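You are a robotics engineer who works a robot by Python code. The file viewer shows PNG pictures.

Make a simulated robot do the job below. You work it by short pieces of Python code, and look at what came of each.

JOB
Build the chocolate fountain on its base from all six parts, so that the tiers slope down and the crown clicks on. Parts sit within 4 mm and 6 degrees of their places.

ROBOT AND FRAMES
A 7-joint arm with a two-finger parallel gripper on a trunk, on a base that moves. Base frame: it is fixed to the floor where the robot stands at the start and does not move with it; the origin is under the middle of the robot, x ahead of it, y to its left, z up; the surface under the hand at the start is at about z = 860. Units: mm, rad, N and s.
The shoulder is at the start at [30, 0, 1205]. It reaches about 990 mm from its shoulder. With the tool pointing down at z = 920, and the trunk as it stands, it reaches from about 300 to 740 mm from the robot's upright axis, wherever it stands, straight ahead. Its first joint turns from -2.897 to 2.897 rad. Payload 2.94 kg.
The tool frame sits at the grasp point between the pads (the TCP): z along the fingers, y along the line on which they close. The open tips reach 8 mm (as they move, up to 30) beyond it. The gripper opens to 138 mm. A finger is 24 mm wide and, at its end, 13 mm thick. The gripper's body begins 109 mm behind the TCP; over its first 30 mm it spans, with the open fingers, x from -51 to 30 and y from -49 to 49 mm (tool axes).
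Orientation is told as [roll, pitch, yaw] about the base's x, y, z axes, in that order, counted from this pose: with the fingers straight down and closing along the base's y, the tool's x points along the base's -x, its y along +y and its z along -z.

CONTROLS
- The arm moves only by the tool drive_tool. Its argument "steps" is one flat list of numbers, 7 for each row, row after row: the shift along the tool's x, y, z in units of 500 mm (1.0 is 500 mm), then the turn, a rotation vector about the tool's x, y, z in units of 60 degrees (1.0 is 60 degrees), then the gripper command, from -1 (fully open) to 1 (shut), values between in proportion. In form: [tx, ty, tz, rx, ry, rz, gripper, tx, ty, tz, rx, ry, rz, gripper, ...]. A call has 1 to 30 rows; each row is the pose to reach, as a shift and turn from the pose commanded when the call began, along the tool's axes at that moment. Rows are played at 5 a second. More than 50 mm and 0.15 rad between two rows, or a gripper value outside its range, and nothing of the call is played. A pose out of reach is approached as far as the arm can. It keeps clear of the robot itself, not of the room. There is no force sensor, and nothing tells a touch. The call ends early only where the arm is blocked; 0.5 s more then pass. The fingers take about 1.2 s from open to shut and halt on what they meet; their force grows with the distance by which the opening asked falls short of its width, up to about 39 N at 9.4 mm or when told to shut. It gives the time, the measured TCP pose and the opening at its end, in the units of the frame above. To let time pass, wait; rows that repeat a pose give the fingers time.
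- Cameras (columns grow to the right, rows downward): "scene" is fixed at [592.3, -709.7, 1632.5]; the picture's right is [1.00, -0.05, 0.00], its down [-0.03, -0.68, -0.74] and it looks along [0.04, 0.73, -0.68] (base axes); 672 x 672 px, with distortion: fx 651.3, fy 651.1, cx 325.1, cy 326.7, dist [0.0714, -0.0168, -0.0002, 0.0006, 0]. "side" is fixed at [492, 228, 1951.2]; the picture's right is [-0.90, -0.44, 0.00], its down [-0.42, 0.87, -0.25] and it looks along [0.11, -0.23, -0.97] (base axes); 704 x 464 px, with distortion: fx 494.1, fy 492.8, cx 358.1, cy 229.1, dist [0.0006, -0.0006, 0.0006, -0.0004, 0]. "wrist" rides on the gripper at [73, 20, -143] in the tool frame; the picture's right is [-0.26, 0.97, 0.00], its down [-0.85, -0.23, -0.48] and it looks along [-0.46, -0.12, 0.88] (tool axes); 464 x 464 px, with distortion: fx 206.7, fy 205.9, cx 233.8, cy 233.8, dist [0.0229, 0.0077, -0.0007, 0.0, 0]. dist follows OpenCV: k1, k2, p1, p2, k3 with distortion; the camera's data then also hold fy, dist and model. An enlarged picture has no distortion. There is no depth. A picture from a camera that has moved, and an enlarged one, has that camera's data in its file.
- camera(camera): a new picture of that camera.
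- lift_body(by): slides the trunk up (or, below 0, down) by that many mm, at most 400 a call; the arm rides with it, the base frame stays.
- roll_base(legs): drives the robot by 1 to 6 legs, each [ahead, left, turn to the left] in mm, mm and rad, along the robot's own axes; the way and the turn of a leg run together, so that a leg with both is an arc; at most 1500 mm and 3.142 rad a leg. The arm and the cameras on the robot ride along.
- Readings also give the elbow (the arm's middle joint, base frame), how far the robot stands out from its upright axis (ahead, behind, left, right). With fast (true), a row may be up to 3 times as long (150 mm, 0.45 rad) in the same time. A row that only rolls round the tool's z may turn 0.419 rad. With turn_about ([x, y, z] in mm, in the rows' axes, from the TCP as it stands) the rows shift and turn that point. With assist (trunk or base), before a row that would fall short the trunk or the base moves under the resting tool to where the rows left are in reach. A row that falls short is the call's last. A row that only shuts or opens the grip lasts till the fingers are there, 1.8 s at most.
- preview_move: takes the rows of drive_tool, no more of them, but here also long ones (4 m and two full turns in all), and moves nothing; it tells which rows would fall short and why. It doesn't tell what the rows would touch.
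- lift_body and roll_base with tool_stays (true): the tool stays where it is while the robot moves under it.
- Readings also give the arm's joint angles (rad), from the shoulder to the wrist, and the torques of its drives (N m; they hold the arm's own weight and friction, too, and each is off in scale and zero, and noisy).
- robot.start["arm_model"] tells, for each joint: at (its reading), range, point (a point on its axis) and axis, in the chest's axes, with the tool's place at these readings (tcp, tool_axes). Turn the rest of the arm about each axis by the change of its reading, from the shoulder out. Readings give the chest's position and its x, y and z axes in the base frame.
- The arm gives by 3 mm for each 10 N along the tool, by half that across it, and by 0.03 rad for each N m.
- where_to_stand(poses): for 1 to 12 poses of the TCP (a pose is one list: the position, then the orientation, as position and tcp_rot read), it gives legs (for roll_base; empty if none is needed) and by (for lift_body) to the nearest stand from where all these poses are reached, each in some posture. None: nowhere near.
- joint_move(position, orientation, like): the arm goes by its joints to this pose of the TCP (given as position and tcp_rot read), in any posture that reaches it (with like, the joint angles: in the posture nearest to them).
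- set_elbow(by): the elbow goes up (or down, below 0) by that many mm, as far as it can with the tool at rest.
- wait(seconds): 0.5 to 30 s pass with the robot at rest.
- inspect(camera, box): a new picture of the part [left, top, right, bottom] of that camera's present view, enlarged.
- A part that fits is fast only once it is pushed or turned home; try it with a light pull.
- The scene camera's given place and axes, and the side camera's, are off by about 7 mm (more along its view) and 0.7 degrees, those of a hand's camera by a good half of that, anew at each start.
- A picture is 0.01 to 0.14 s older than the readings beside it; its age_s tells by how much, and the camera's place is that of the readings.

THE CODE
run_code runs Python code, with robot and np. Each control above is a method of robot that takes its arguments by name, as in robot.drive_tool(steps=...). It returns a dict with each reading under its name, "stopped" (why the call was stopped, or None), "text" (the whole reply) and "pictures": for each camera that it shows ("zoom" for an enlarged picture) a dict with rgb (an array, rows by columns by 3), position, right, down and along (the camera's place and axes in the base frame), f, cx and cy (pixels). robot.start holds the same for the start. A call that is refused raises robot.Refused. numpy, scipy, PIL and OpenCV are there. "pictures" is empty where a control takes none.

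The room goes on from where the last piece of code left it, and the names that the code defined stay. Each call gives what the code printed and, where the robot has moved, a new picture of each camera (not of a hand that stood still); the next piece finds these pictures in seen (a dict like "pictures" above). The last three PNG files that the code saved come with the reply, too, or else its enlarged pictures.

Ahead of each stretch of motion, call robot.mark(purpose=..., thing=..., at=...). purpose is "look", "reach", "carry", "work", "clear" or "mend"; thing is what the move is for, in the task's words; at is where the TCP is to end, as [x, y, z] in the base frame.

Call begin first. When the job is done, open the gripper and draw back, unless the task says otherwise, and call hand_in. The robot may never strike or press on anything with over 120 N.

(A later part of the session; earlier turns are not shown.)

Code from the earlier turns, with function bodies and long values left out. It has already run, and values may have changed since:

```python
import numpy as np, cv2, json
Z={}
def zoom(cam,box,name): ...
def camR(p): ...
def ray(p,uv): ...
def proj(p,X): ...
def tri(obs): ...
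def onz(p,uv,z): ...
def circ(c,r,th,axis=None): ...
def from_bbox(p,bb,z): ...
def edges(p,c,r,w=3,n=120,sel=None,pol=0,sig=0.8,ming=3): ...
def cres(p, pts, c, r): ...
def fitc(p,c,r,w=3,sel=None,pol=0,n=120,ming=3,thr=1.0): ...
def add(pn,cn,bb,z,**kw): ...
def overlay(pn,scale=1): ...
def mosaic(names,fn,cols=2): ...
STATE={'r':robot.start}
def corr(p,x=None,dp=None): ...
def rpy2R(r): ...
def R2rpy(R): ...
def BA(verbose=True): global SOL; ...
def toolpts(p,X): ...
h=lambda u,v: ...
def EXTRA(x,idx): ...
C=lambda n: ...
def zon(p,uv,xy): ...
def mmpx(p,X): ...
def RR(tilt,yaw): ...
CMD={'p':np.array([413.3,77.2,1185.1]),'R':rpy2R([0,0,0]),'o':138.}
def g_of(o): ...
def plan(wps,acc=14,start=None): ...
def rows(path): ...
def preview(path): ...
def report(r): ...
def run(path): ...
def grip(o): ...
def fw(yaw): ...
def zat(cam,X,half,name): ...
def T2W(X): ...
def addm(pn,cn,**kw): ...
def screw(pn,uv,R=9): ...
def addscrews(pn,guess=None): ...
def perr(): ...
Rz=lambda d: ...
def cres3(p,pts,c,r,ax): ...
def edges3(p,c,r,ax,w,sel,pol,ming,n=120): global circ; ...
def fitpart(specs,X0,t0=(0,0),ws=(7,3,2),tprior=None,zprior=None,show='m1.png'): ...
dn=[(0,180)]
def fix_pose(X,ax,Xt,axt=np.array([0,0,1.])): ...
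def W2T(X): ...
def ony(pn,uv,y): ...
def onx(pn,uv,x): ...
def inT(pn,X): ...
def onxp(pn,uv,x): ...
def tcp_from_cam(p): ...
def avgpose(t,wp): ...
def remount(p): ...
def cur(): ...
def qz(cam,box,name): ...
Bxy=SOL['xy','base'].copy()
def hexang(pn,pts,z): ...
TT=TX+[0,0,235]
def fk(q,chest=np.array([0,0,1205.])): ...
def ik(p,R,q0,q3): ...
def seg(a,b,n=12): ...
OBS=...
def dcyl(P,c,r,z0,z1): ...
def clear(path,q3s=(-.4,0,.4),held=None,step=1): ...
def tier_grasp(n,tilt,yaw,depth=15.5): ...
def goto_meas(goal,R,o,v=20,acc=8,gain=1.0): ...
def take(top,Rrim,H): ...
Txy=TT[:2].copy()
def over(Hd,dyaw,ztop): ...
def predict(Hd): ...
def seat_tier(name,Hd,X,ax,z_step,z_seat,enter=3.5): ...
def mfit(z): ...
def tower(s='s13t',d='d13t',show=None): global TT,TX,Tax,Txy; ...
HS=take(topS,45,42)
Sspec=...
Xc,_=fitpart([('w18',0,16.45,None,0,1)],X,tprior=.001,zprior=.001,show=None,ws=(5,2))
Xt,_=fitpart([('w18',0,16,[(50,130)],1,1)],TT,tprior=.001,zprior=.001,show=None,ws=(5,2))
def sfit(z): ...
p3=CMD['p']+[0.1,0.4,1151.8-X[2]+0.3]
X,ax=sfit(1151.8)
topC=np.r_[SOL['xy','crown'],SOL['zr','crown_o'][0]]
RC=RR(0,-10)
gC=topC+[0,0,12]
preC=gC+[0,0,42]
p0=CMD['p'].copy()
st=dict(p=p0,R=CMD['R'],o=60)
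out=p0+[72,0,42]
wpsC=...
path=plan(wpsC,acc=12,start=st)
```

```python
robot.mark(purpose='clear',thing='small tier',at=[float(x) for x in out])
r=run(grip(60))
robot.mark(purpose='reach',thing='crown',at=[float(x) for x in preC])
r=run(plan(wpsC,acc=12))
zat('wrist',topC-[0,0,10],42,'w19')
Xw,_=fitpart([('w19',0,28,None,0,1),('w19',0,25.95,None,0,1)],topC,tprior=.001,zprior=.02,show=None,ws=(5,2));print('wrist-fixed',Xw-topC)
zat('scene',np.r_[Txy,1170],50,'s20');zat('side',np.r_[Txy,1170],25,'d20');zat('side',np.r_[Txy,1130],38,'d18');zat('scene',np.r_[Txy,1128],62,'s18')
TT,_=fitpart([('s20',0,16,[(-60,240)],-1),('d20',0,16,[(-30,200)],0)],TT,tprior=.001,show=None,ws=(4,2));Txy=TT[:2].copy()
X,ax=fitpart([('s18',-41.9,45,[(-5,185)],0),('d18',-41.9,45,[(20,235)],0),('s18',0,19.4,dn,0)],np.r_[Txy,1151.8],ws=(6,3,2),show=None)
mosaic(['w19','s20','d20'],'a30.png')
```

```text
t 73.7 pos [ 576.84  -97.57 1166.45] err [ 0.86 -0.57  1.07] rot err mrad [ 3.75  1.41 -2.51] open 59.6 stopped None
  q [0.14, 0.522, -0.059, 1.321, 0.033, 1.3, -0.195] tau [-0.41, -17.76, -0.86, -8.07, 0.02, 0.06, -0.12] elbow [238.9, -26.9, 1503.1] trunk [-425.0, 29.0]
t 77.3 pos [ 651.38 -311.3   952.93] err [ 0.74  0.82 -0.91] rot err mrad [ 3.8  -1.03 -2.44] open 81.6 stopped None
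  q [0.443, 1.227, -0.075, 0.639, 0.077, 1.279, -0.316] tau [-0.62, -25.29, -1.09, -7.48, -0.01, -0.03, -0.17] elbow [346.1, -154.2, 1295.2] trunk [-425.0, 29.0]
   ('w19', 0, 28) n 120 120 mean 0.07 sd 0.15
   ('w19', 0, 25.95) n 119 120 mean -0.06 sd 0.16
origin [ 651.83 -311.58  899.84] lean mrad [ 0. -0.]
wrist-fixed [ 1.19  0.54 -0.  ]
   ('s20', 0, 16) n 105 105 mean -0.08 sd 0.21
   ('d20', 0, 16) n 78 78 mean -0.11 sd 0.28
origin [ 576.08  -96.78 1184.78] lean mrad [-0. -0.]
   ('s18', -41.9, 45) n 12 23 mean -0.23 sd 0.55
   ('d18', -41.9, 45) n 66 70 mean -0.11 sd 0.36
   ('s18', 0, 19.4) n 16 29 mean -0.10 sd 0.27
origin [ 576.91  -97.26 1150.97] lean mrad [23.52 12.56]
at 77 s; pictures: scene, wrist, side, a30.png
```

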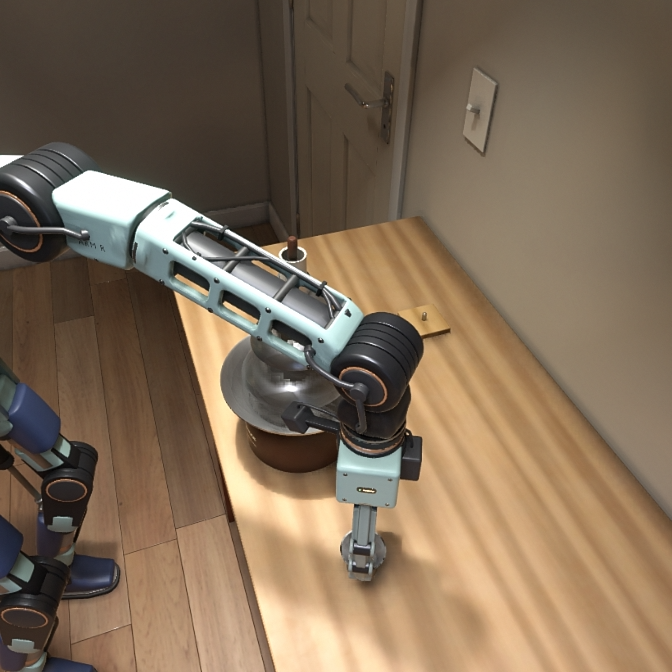

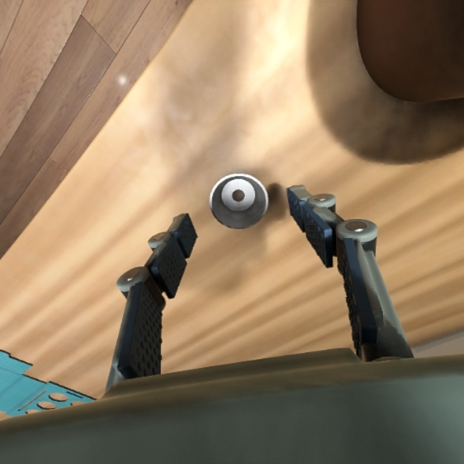

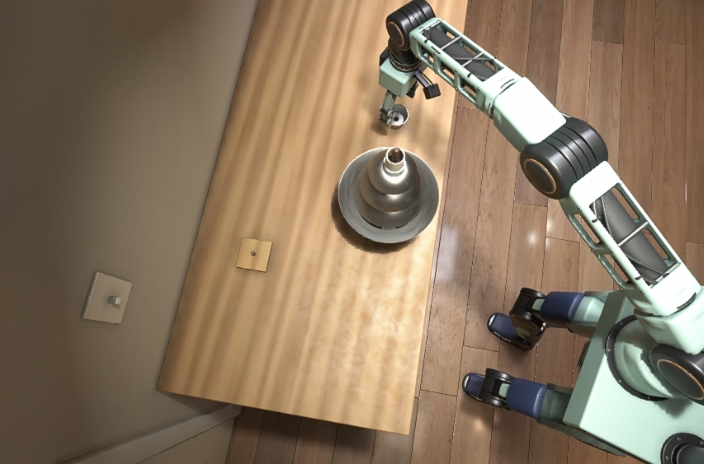

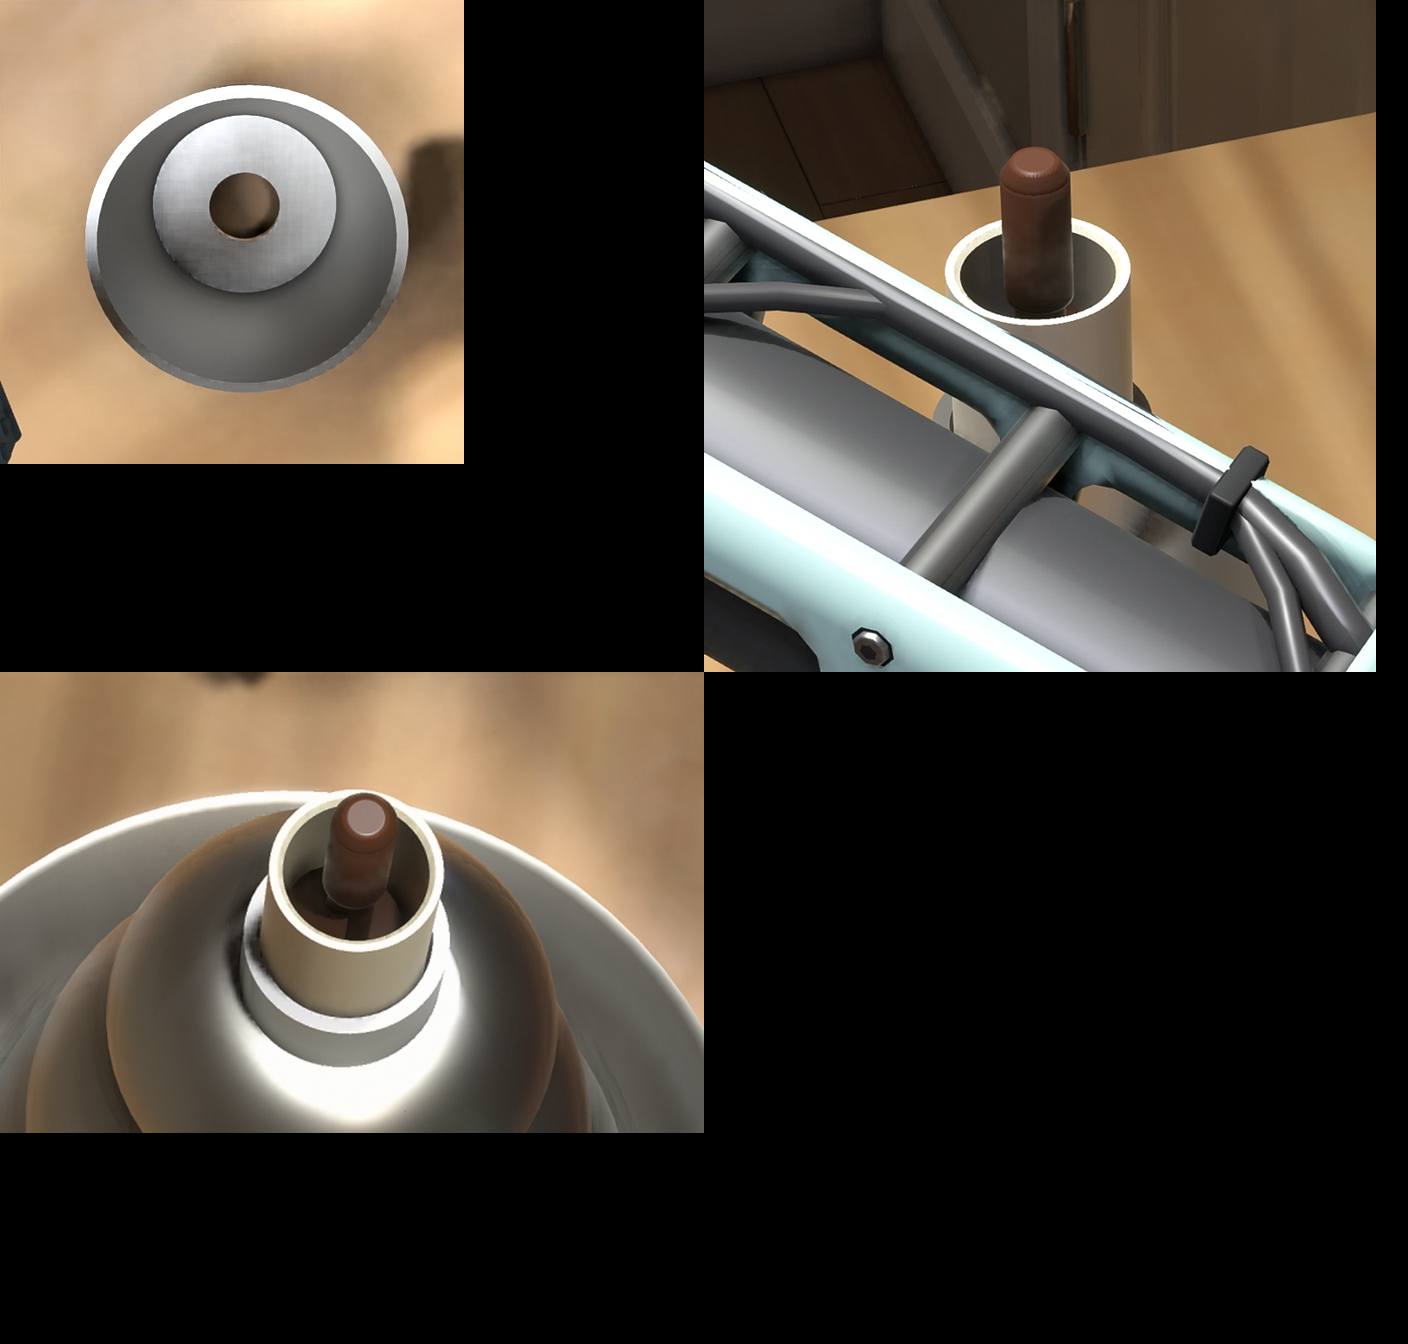

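```python
robot.mark(purpose='reach',thing='crown',at=[float(x) for x in gC])
r=goto_meas(gC+[.5,.2,0],RC,70,gain=.5)
print('miss',cur()[0]-gC)
if np.linalg.norm(cur()[0]-gC)<2.5: r=run(grip(0))
zat('wrist',topC-[0,0,10],55,'w21');zat('scene',topC-[0,0,15],45,'s21')
Cw=lambda n:[(n,0,28,[(30,150),(210,330)],0,1),(n,0,25.95,[(30,150),(210,330)],0,1),(n,-22.96,17.5,[(-20,200)],0,1),(n,-22.96,6.7,[(180,360)],0,1)]
Xw,axw=fitpart(Cw('w21'),topC,ws=(6,3,2),show='a31.png');print(Xw-topC)
mosaic(['w21','s21'],'a32.png')
```

```text
t 78.8 pos [ 651.24 -312.75  911.67] err [ 0.46 -0.42 -0.62] rot err mrad [-4.32  1.   -2.15] open 69.6 stopped None
  q [0.442, 1.283, -0.077, 0.646, 0.073, 1.215, -0.312] tau [-0.63, -25.29, -0.95, -7.59, 0.01, -0.04, -0.15] elbow [347.5, -153.6, 1273.0] trunk [-425.0, 29.0]
miss [ 0.59 -0.63 -0.16]
t 79.8 pos [ 651.27 -312.61  911.87] err [ 0.49 -0.28 -0.42] rot err mrad [-4.02  0.82 -2.17] open 55.0 stopped None
  q [0.442, 1.281, -0.077, 0.648, 0.073, 1.213, -0.312] tau [-0.49, -24.75, -0.96, -7.85, -0.01, 0.05, -0.13] elbow [347.5, -153.6, 1273.0] trunk [-425.0, 29.0]
   ('w21', 0, 28) n 76 76 mean 0.09 sd 0.13
   ('w21', 0, 25.95) n 75 76 mean -0.06 sd 0.19
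   ('w21', -22.96, 17.5) n 63 74 mean -0.05 sd 0.25
   ('w21', -22.96, 6.7) n 60 60 mean -0.13 sd 0.17
origin [ 652.02 -312.83  899.43] lean mrad [4.34 5.35]
[ 1.38 -0.71 -0.41]
at 80 s; pictures: scene, wrist, side, a31.png, a32.png
```

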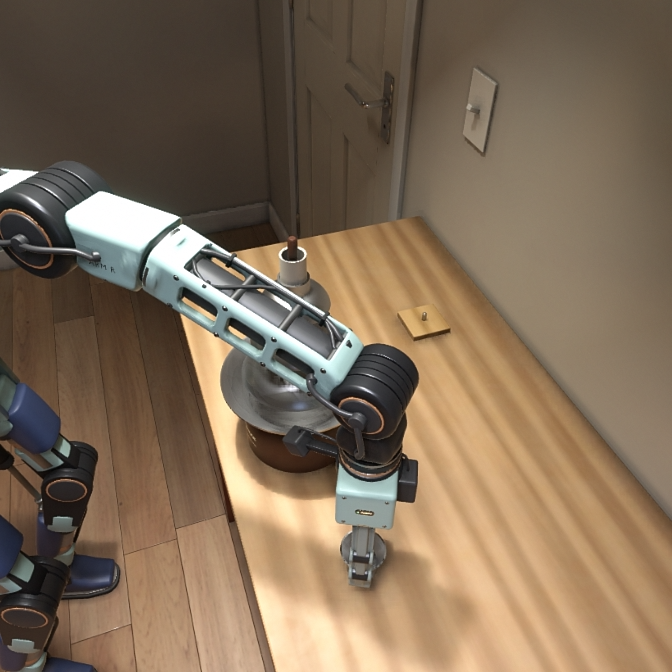

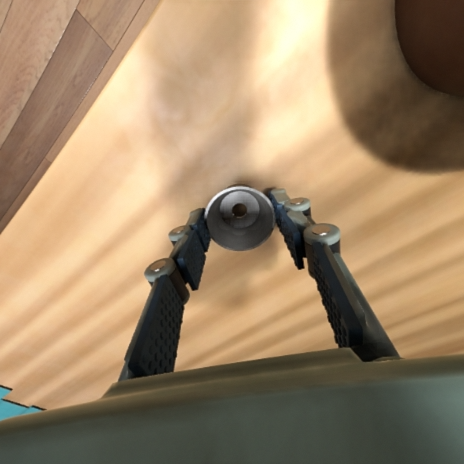

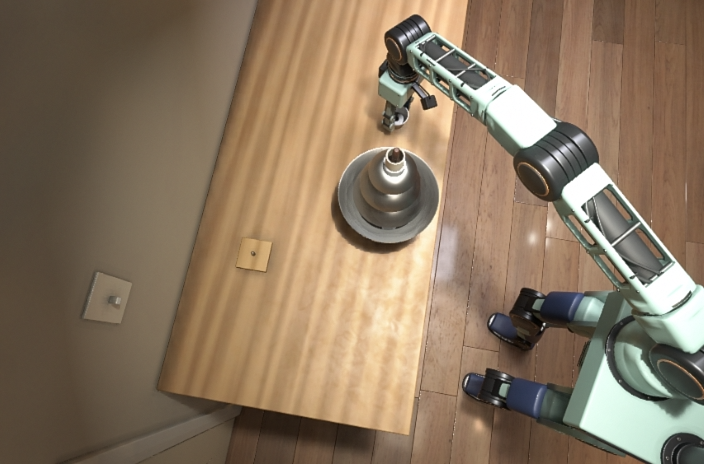

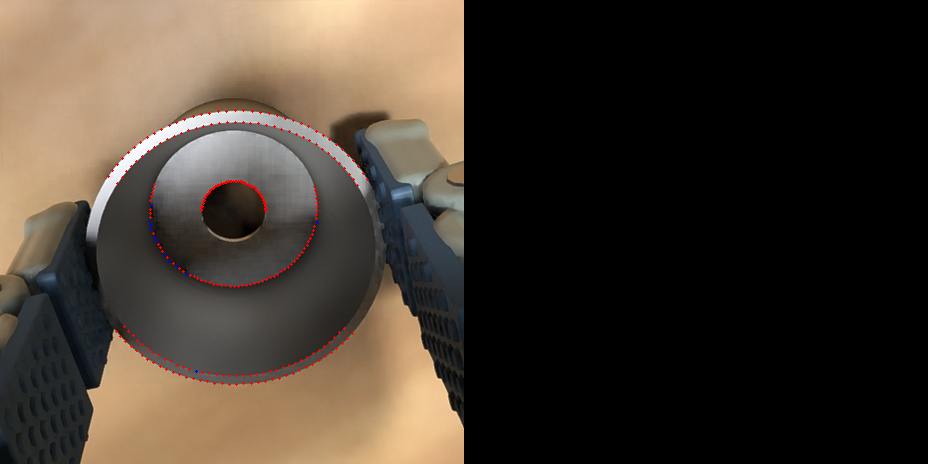

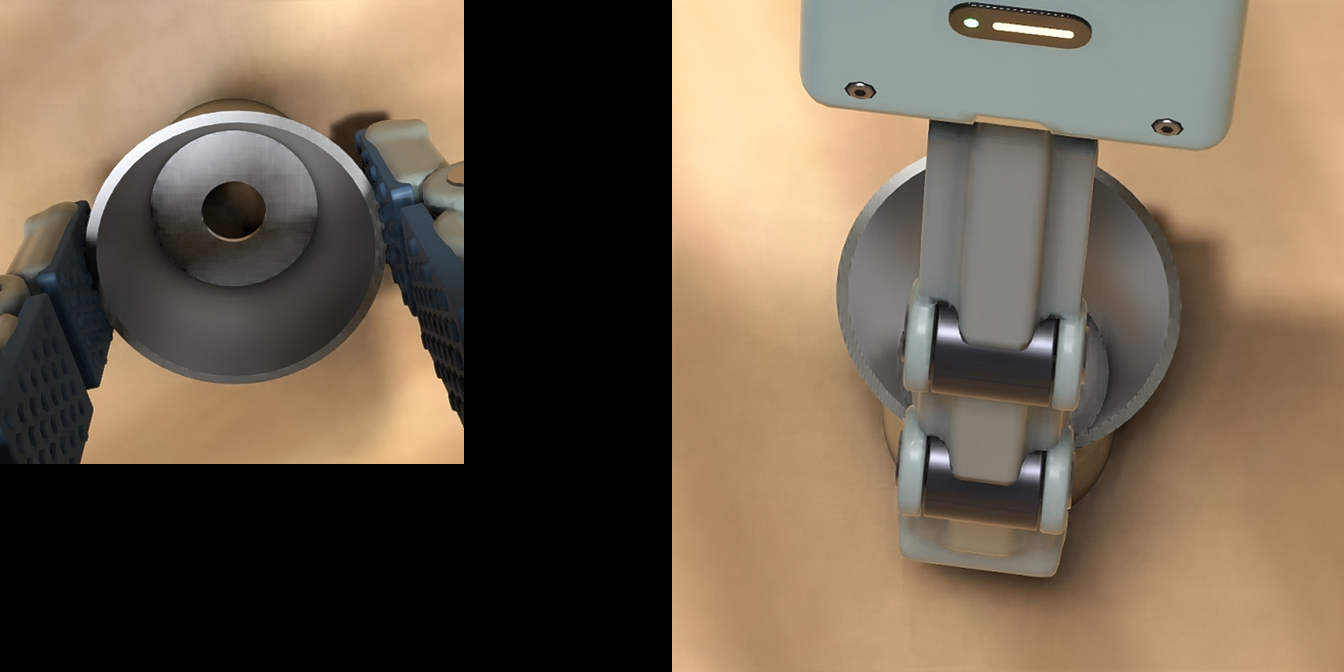

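```python
HC=take((Xw+topC)/2,20,40)
hi,Rh=over(HC,0,1268);lo,_=over(HC,0,1236)
p0=CMD['p'].copy()
wps=[dict(p=p0+[-3,2,70],b=40,v=30),dict(p=[610,-240,1190],b=90),dict(p=hi+[8,-55,3],b=35),dict(p=hi,b=18,v=24),dict(p=lo,v=12)]
path=plan(wps,acc=10)
clear([(a,b,56) for a,b,c in path],held=HC['rim'],q3s=(-.3,0,.3),step=2);r=preview(path)
if 'every row' in r['text']:
    robot.mark(purpose='carry',thing='crown',at=[float(x) for x in lo])
    r=run(path)
    zat('scene',np.r_[Txy,1205],50,'s22');zat('side',np.r_[Txy,1210],30,'d22');zat('wrist',np.r_[Txy,1226],55,'w22')
    Xp,axp=predict(HC);print('pred',Xp,axp[:2]*1e3)
    Xw,axw=fitpart(Cw('w22'),Xp,ws=(8,3,2),show=None)
    mosaic(['s22','d22','w22'],'a33.png')
```

```text
[ 651. -312.  917.] miss 0 {'fore': (79, 'tower'), 'wrist': (117, 'bowl'), 'body': (79, 'bowl'), 'cam': (84, 'bowl'), 'fing': (76, 'bowl'), 'held': (102, 'bowl')} [ 0.47  1.27 -0.    0.65 -0.    1.22 -0.29]
[ 649. -311.  953.] miss 0 {'fore': (90, 'tower'), 'wrist': (127, 'tower'), 'body': (100, 'bowl'), 'cam': (99, 'tower'), 'fing': (75, 'bowl'), 'held': (101, 'bowl')} [ 0.47  1.21  0.    0.67 -0.    1.26 -0.29]
[ 641. -298. 1019.] miss 0 {'fore': (115, 'tower'), 'wrist': (133, 'tower'), 'body': (111, 'tower'), 'cam': (104, 'tower'), 'fing': (64, 'bowl'), 'held': (86, 'bowl')} [ 0.45  1.07  0.    0.76 -0.    1.31 -0.28]
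[ 627. -273. 1094.] miss 0 {'fore': (153, 'tower'), 'wrist': (137, 'tower'), 'body': (113, 'tower'), 'cam': (113, 'tower'), 'fing': (80, 'tower'), 'held': (80, 'bowl')} [ 0.43  0.92  0.    0.84 -0.    1.38 -0.25]
[ 614. -243. 1167.] miss 0 {'fore': (198, 'tower'), 'wrist': (153, 'tower'), 'body': (113, 'tower'), 'cam': (129, 'tower'), 'fing': (66, 'tower'), 'held': (86, 'tower')} [ 0.39  0.79 -0.    0.86 -0.    1.49 -0.22]
[ 598. -200. 1232.] miss 0 {'fore': (242, 'tower'), 'wrist': (181, 'tower'), 'body': (138, 'tower'), 'cam': (165, 'tower'), 'fing': (51, 'tower'), 'held': (69, 'tower')} [ 0.34  0.68 -0.    0.87 -0.    1.59 -0.16]
[ 584. -146. 1279.] miss 0 {'fore': (279, 'tower'), 'wrist': (209, 'tower'), 'body': (174, 'tower'), 'cam': (203, 'tower'), 'fing': (40, 'tower'), 'held': (29, 'tower')} [ 0.26  0.58  0.    0.9  -0.    1.66 -0.08]
[ 577. -101. 1277.] miss 0 {'fore': (278, 'tower'), 'wrist': (204, 'tower'), 'body': (172, 'tower'), 'cam': (204, 'tower'), 'fing': (44, 'tower'), 'held': (19, 'tower')} [ 0.18  0.52  0.    1.02 -0.    1.61 -0.01]
[ 576.  -97. 1253.] miss 0 {'fore': (255, 'tower'), 'wrist': (180, 'tower'), 'body': (148, 'tower'), 'cam': (183, 'tower'), 'fing': (29, 'tower'), 'held': (13, 'tower')} [ 0.18  0.5  -0.    1.11 -0.    1.53 -0.  ]
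every row is in reach
t 83.9 pos [ 577.11  -96.31 1247.93] err [ 1.1   0.59 -0.31] rot err mrad [ 3.27 -0.85 -2.16] open 55.0 stopped None
  q [0.14, 0.504, -0.061, 1.114, 0.03, 1.524, -0.017] tau [-0.23, -17.51, -1.13, -8.09, 0.01, 0.14, -0.17] elbow [233.9, -29.7, 1502.6] trunk [-425.0, 29.0]
pred [ 577.2   -96.09 1235.69] [-1.68 -7.3 ]
   ('w22', 0, 28) n 73 75 mean 0.09 sd 0.18
   ('w22', 0, 25.95) n 76 76 mean -0.05 sd 0.13
   ('w22', -22.96, 17.5) n 57 70 mean -0.09 sd 0.27
   ('w22', -22.96, 6.7) n 60 60 mean -0.12 sd 0.19
origin [ 577.92  -96.43 1235.47] lean mrad [ 2.53 -2.23]
at 84 s; pictures: scene, wrist, side, a33.png
```

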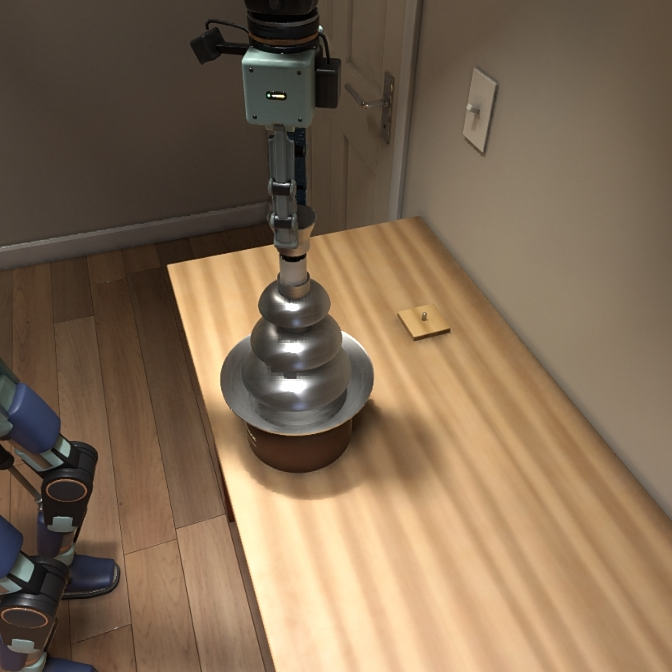

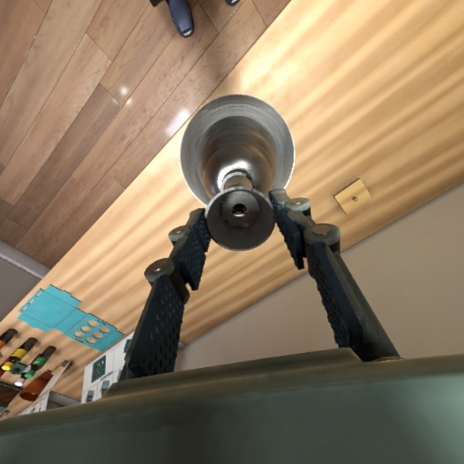

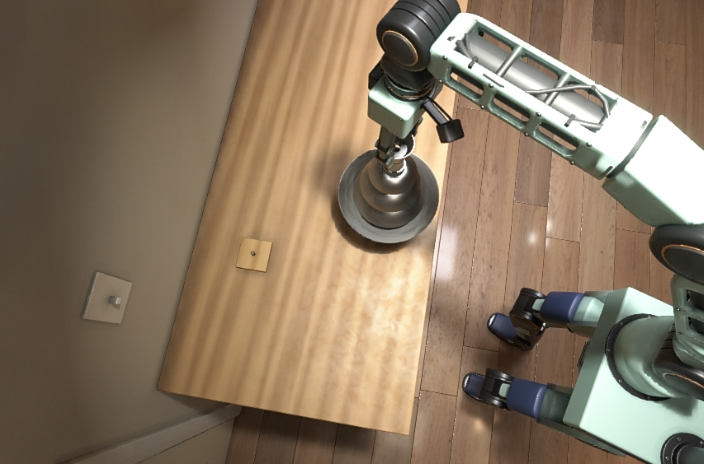

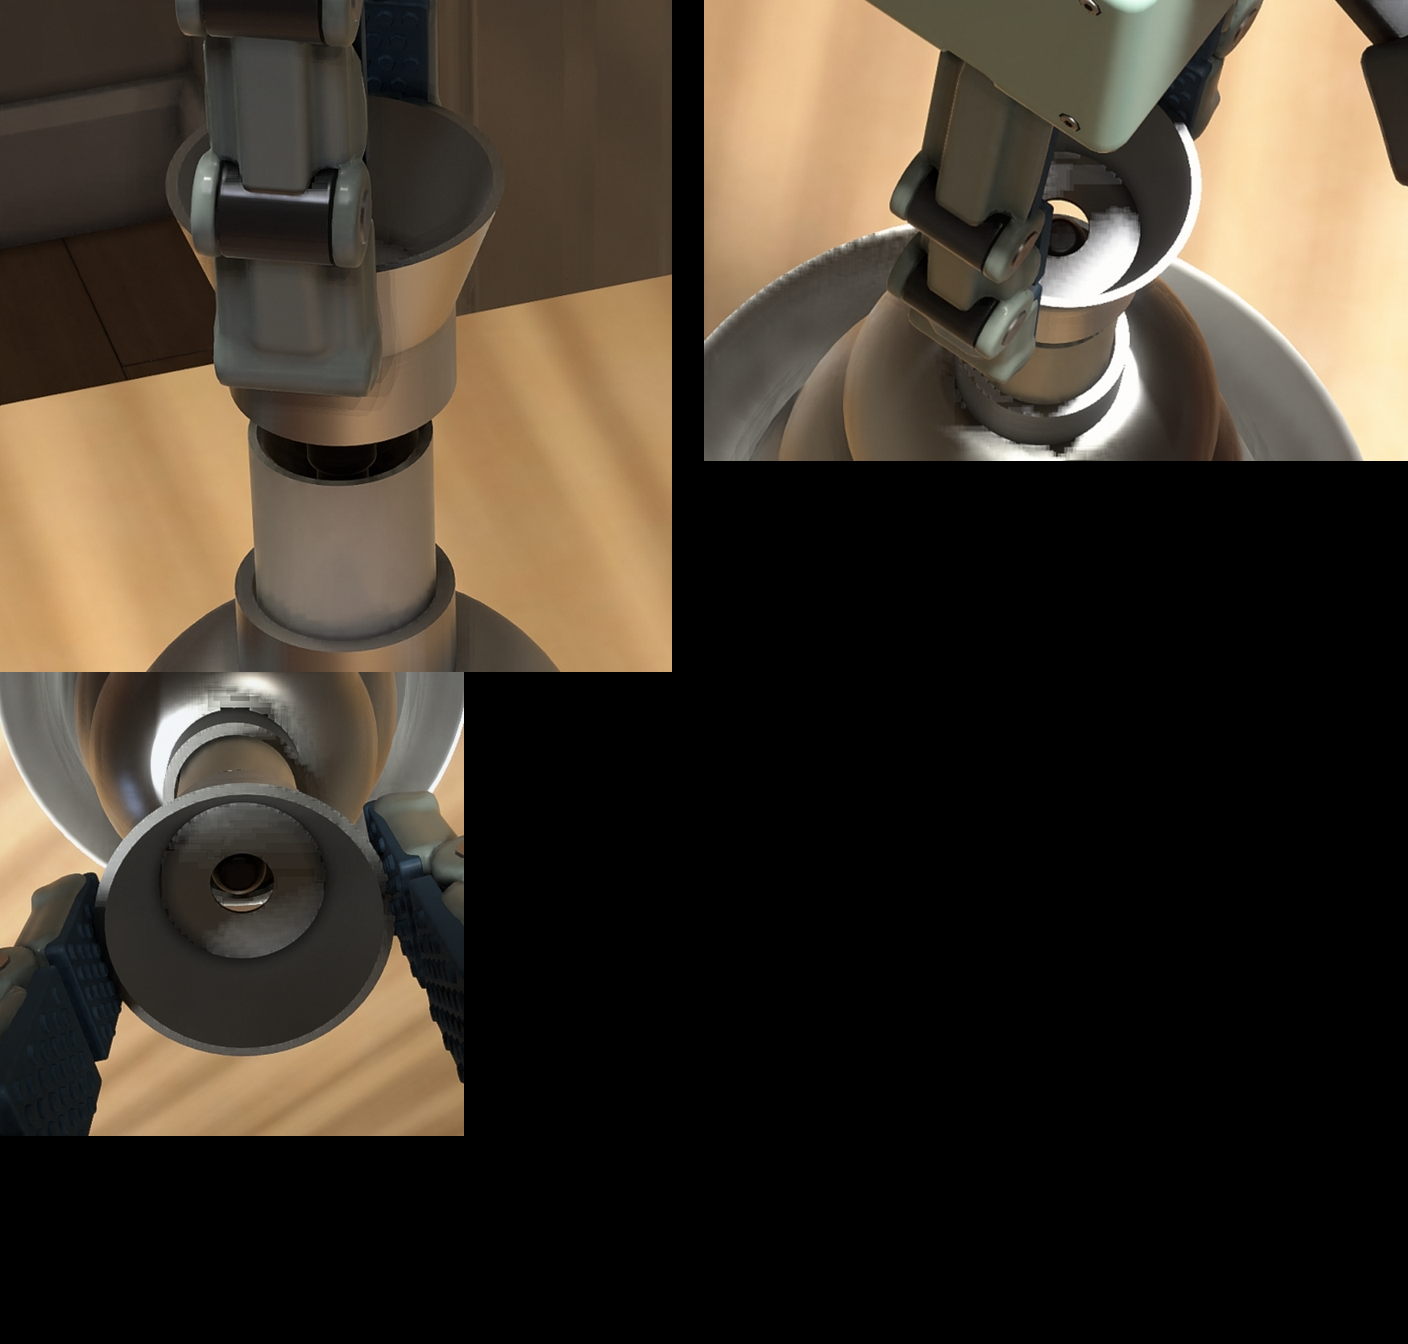

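```python
# sleeve radius from the first pictures of the crown on the table
c,rs,pts,sd,n=fitc(C('s_crown'),np.r_[SOL['xy','crown'],860],19.3,w=5,sel=[(10,170)]);print('sleeve',c,2*rs,sd)
Cspec=[('s22',0,28,[(-60,70),(160,200)],0,1),('s22',0,25.95,[(-60,70),(160,200)],0,1),('s22',-39.8,rs,[(0,170)],0,1),('d22',0,28,[(-25,90)],-1),('d22',0,25.95,[(-25,50)],1)]
X,ax=fitpart(Cspec,Xp,axp[:2]*1e3,ws=(6,3,2),show='a34.png')
print('top - tube',X-TT,'foot - tube',X-ax*39.8-TT)
print('wrist hole - cap',Xw-axw*23-onz(C('w22'),[(238,873-672)],1207.4)[0])
```

```text
sleeve [ 650.62 -312.19  860.  ] 38.92836347160441 0.12948984505805397
   ('s22', 0, 28) n 69 71 mean -0.05 sd 0.41
   ('s22', 0, 25.95) n 65 71 mean -0.23 sd 0.41
   ('s22', -39.8, np.float64(19.464181735802207)) n 55 55 mean -0.35 sd 0.26
   ('d22', 0, 28) n 38 38 mean -0.29 sd 0.15
   ('d22', 0, 25.95) n 26 26 mean -0.05 sd 0.09
origin [ 576.83  -96.76 1235.64] lean mrad [-2.65  0.33]
top - tube [ 0.74  0.01 50.86] foot - tube [ 0.85 -0.   11.06]
wrist hole - cap [0.58 0.5  5.07]
at 84 s; pictures: a34.png
```

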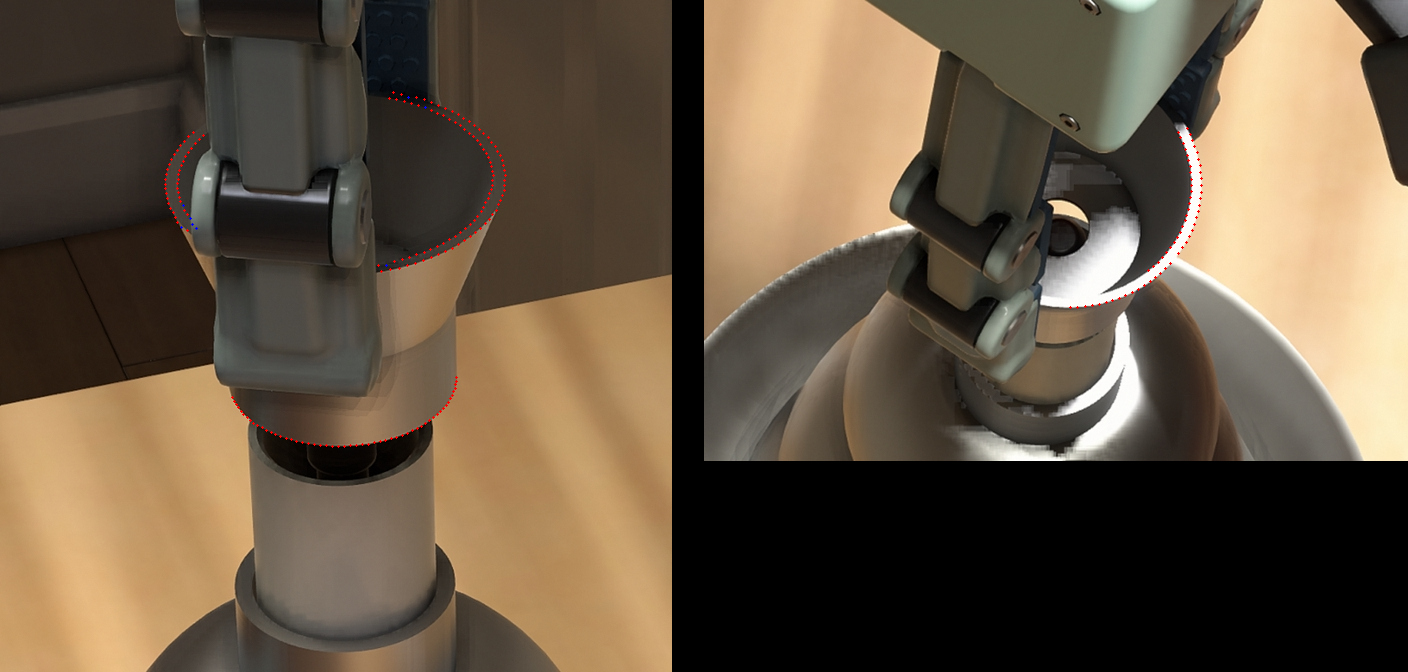

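```python
p1,R1=fix_pose(X,np.array([-1.5e-3,-1e-3,1]),np.r_[Txy+[0,-.05],1228])
seatz=1208.8
p3=p1+[0,0,seatz-1228]
robot.mark(purpose='carry',thing='crown',at=[float(x) for x in p3])
tau0=np.array(STATE['r']['joint torques'])
r=run(plan([dict(p=p1,R=R1,v=5,b=1),dict(p=p1+[0,0,-9],v=4)],acc=4))
def cfit(z,show='a35.png'):
    zat('scene',np.r_[Txy,z-28],50,'s22');zat('side',np.r_[Txy,z-22],30,'d22')
    X,ax=fitpart(Cspec,np.r_[Txy,z],(0,0),ws=(12,4,2),show=show)
    print('dtau',np.array(STATE['r']['joint torques'])-tau0,'cmd top',CMD['p'][2]-p1[2]+1228,'tcp-top',cur()[0][2]-X[2]);return X,ax
X,ax=cfit(1219.5)
if X[2]<1221.2:
    r=run(plan([dict(p=p3,v=4)],acc=4))
    X,ax=cfit(1210.5)
```

```text
t 85.3 pos [ 575.64  -97.39 1232.64] err [ 0.35 -0.44  1.03] rot err mrad [ 2.79 -2.43 -3.21] open 55.0 stopped None
  q [0.14, 0.499, -0.061, 1.169, 0.03, 1.473, -0.021] tau [-0.72, -17.59, -1.47, -8.27, -0.16, 0.17, -0.12] elbow [230.9, -29.3, 1502.8] trunk [-425.0, 29.0]
   ('s22', 0, 28) n 68 71 mean 0.08 sd 0.31
   ('s22', 0, 25.95) n 63 70 mean -0.14 sd 0.32
   ('s22', -39.8, np.float64(19.464181735802207)) n 52 53 mean -0.26 sd 0.28
   ('d22', 0, 28) n 38 38 mean 0.25 sd 0.13
   ('d22', 0, 25.95) n 26 26 mean 0.54 sd 0.14
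origin [ 575.47  -97.61 1219.62] lean mrad [-1.57  2.06]
dtau [-0.49 -0.08 -0.34 -0.18 -0.17  0.03  0.05] cmd top 1219.0 tcp-top 13.020399645386988
t 86.2 pos [ 575.41  -96.51 1222.33] err [0.12 0.45 0.93] rot err mrad [ 2.96 -4.13 -2.33] open 55.0 stopped None
  q [0.14, 0.497, -0.061, 1.197, 0.03, 1.447, -0.019] tau [-0.64, -16.63, -1.07, -7.4, -0.18, 0.09, -0.1] elbow [230.9, -29.3, 1502.8] trunk [-425.0, 29.0]
   ('s22', 0, 28) n 67 71 mean -0.04 sd 0.31
   ('s22', 0, 25.95) n 64 69 mean -0.20 sd 0.43
   ('s22', -39.8, np.float64(19.464181735802207)) n 53 54 mean -0.22 sd 0.24
   ('d22', 0, 28) n 38 38 mean -0.24 sd 0.18
   ('d22', 0, 25.95) n 26 26 mean -0.05 sd 0.16
origin [ 575.45  -97.16 1210.51] lean mrad [-3.88  0.91]
dtau [-0.41  0.88  0.06  0.69 -0.19 -0.05  0.07] cmd top 1208.8 tcp-top 11.819477440515357
at 86 s; pictures: scene, wrist, side, a35.png
```

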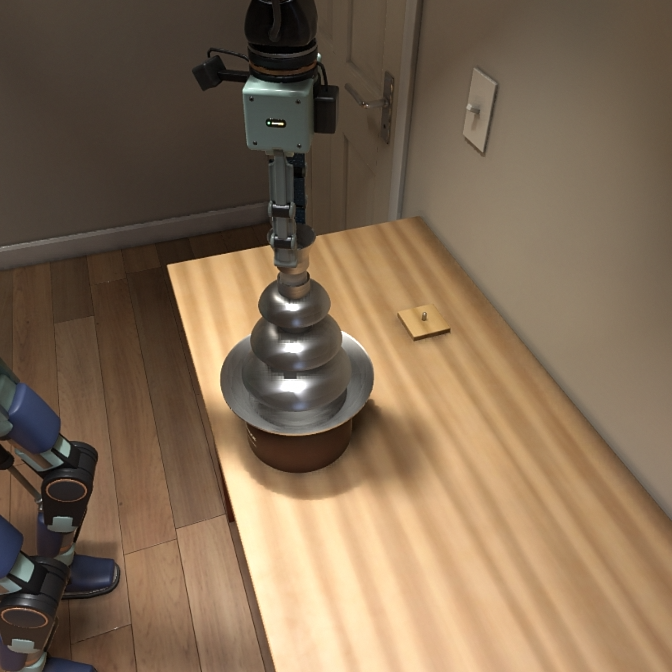

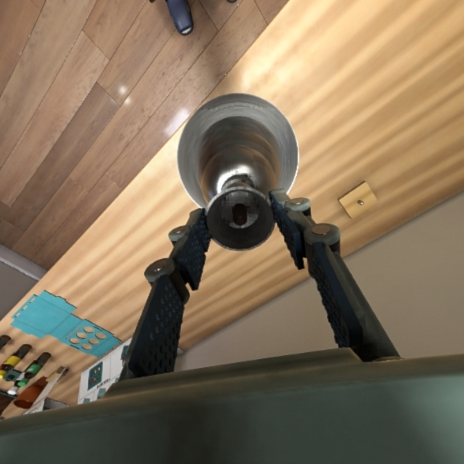

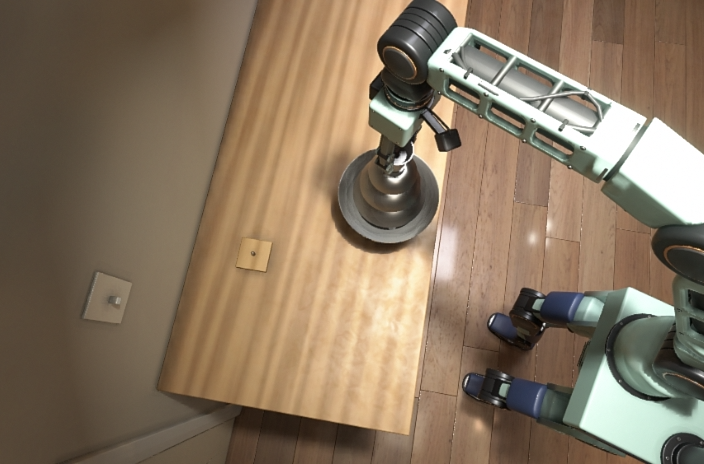

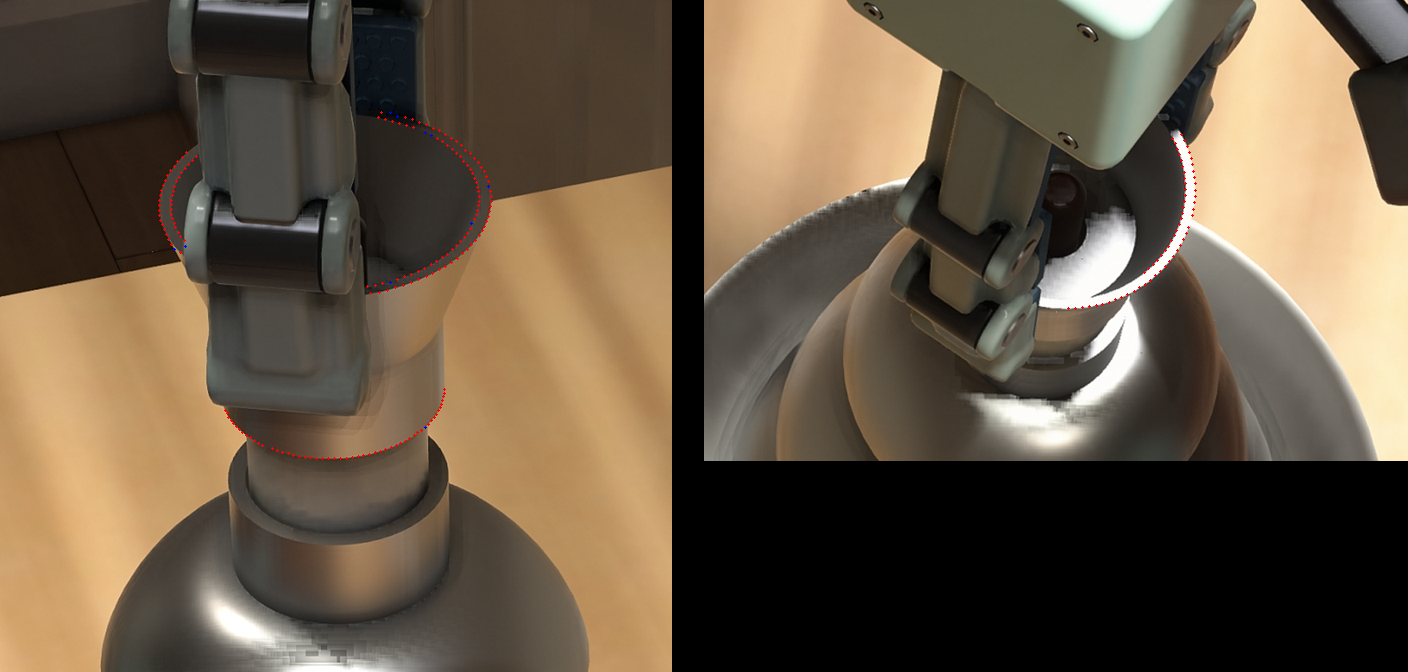

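```python
tgt=CMD['p']+[0.2,0.1,-5.5]
robot.mark(purpose='work',thing='crown',at=[float(x) for x in tgt])
r=run(plan([dict(p=tgt,v=2)],acc=2))
X,ax=cfit(1209,'a36.png')
```

```text
t 87.1 pos [ 576.04  -96.91 1223.04] err [ 0.55 -0.05  7.13] rot err mrad [ 4.07 -6.53 -3.11] open 55.0 stopped None
  q [0.14, 0.497, -0.061, 1.199, 0.031, 1.44, -0.021] tau [0.32, -11.79, -1.31, -3.83, -0.29, 0.13, -0.17] elbow [230.9, -29.3, 1502.8] trunk [-425.0, 29.0]
   ('s22', 0, 28) n 66 70 mean -0.03 sd 0.35
   ('s22', 0, 25.95) n 66 69 mean -0.17 sd 0.41
   ('s22', -39.8, np.float64(19.464181735802207)) n 52 55 mean -0.25 sd 0.25
   ('d22', 0, 28) n 38 38 mean -0.23 sd 0.16
   ('d22', 0, 25.95) n 26 26 mean -0.06 sd 0.16
origin [ 575.34  -97.24 1210.5 ] lean mrad [-3.86  1.15]
dtau [ 0.55  5.72 -0.18  4.26 -0.3  -0.01  0.  ] cmd top 1203.3 tcp-top 12.532625090165538
at 87 s; pictures: scene, wrist, side, a36.png
```

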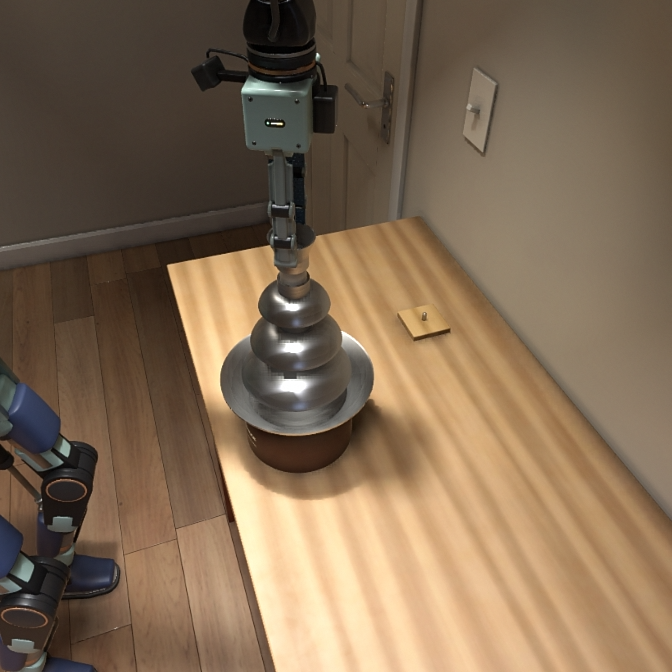

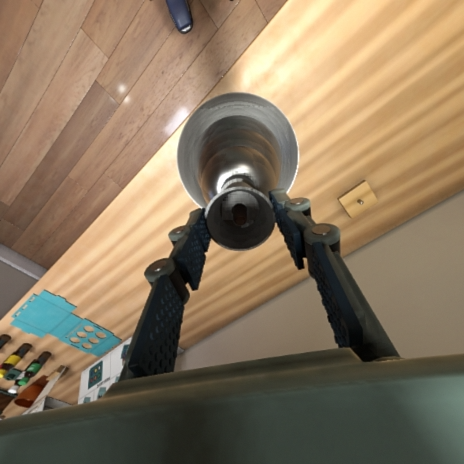

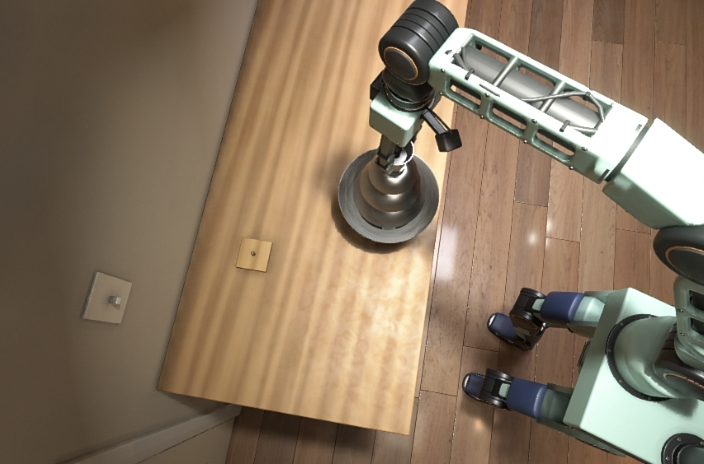

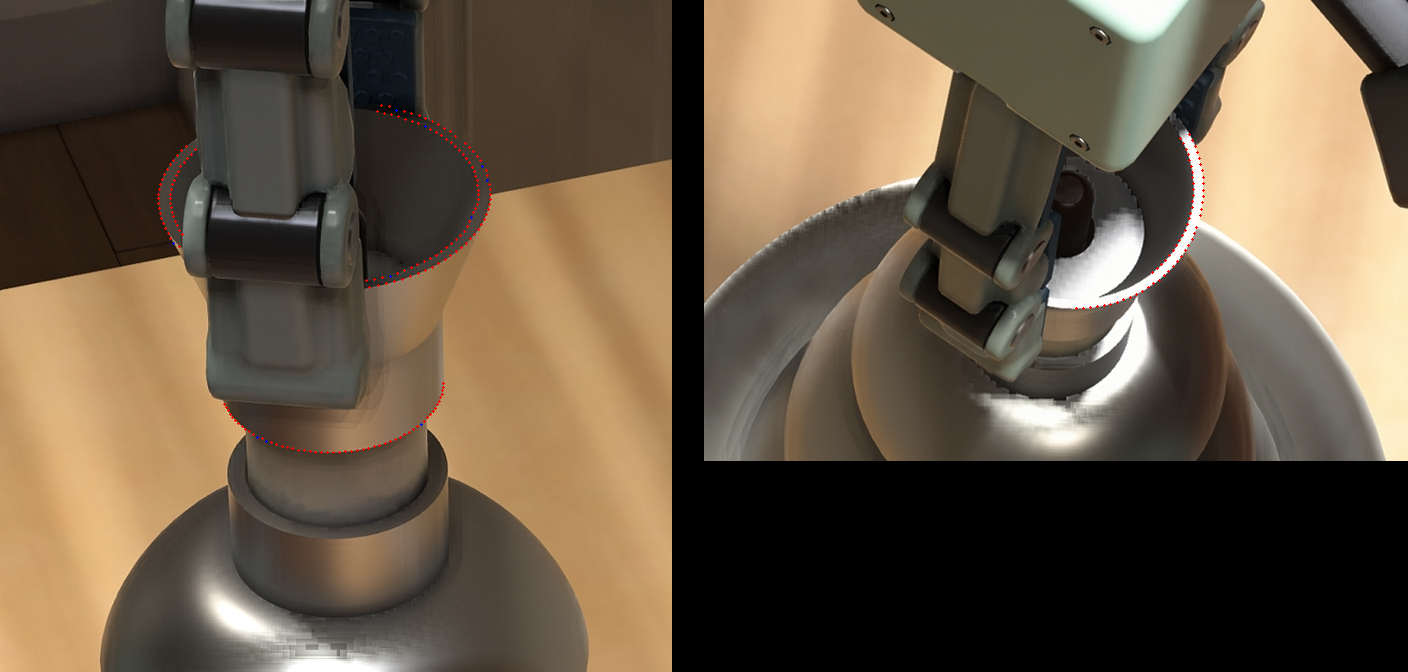

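```python
tgt=CMD['p']+[0.2,0.1,-6]
robot.mark(purpose='work',thing='crown',at=[float(x) for x in tgt])
r=run(plan([dict(p=tgt,v=2)],acc=2))
X,ax=cfit(1209,'a37.png')
zat('wrist',np.r_[Txy,1200],55,'w23');Xw,axw=fitpart(Cw('w23')[:3],X,ws=(8,3,2),show=None);print('crown in tool',W2T(Xw),'before',inT('w21',[652.02,-312.83,899.43]))
big=lambda n,b,s:cv2.resize(Z[n]['rgb'][b[1]:b[3],b[0]:b[2]],None,fx=s,fy=s,interpolation=cv2.INTER_CUBIC)
mosaic([big('s_crown',(282,310,382,410),6),big('w19',(195,156,295,256),6)],'a38.png')
```

```text
t 88.3 pos [ 575.19  -96.35 1222.01] err [-0.5   0.41 12.11] rot err mrad [  1.17 -17.13  -3.75] open 55.0 stopped None
  q [0.138, 0.494, -0.061, 1.21, 0.03, 1.426, -0.017] tau [-0.09, -5.05, -0.72, 0.42, -0.03, 0.64, -0.2] elbow [228.5, -30.0, 1505.6] trunk [-425.0, 29.0]
   ('s22', 0, 28) n 68 71 mean -0.01 sd 0.34
   ('s22', 0, 25.95) n 65 69 mean -0.25 sd 0.39
   ('s22', -39.8, np.float64(19.464181735802207)) n 50 54 mean -0.23 sd 0.23
   ('d22', 0, 28) n 38 38 mean -0.25 sd 0.15
   ('d22', 0, 25.95) n 26 26 mean -0.02 sd 0.13
origin [ 575.61  -96.89 1210.47] lean mrad [-2.5   2.54]
dtau [ 0.14 12.46  0.41  8.51 -0.04  0.5  -0.03] cmd top 1197.3 tcp-top 11.540942767367824
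   ('w23', 0, 28) n 73 76 mean 0.07 sd 0.17
   ('w23', 0, 25.95) n 76 76 mean -0.05 sd 0.14
   ('w23', -22.96, 17.5) n 65 74 mean -0.04 sd 0.25
origin [ 576.25  -96.55 1210.14] lean mrad [0.13 0.27]
crown in tool [-0.9  -0.03 11.89] before [-0.79 -0.02 12.44]
at 88 s; pictures: scene, wrist, side, a37.png, a38.png
```

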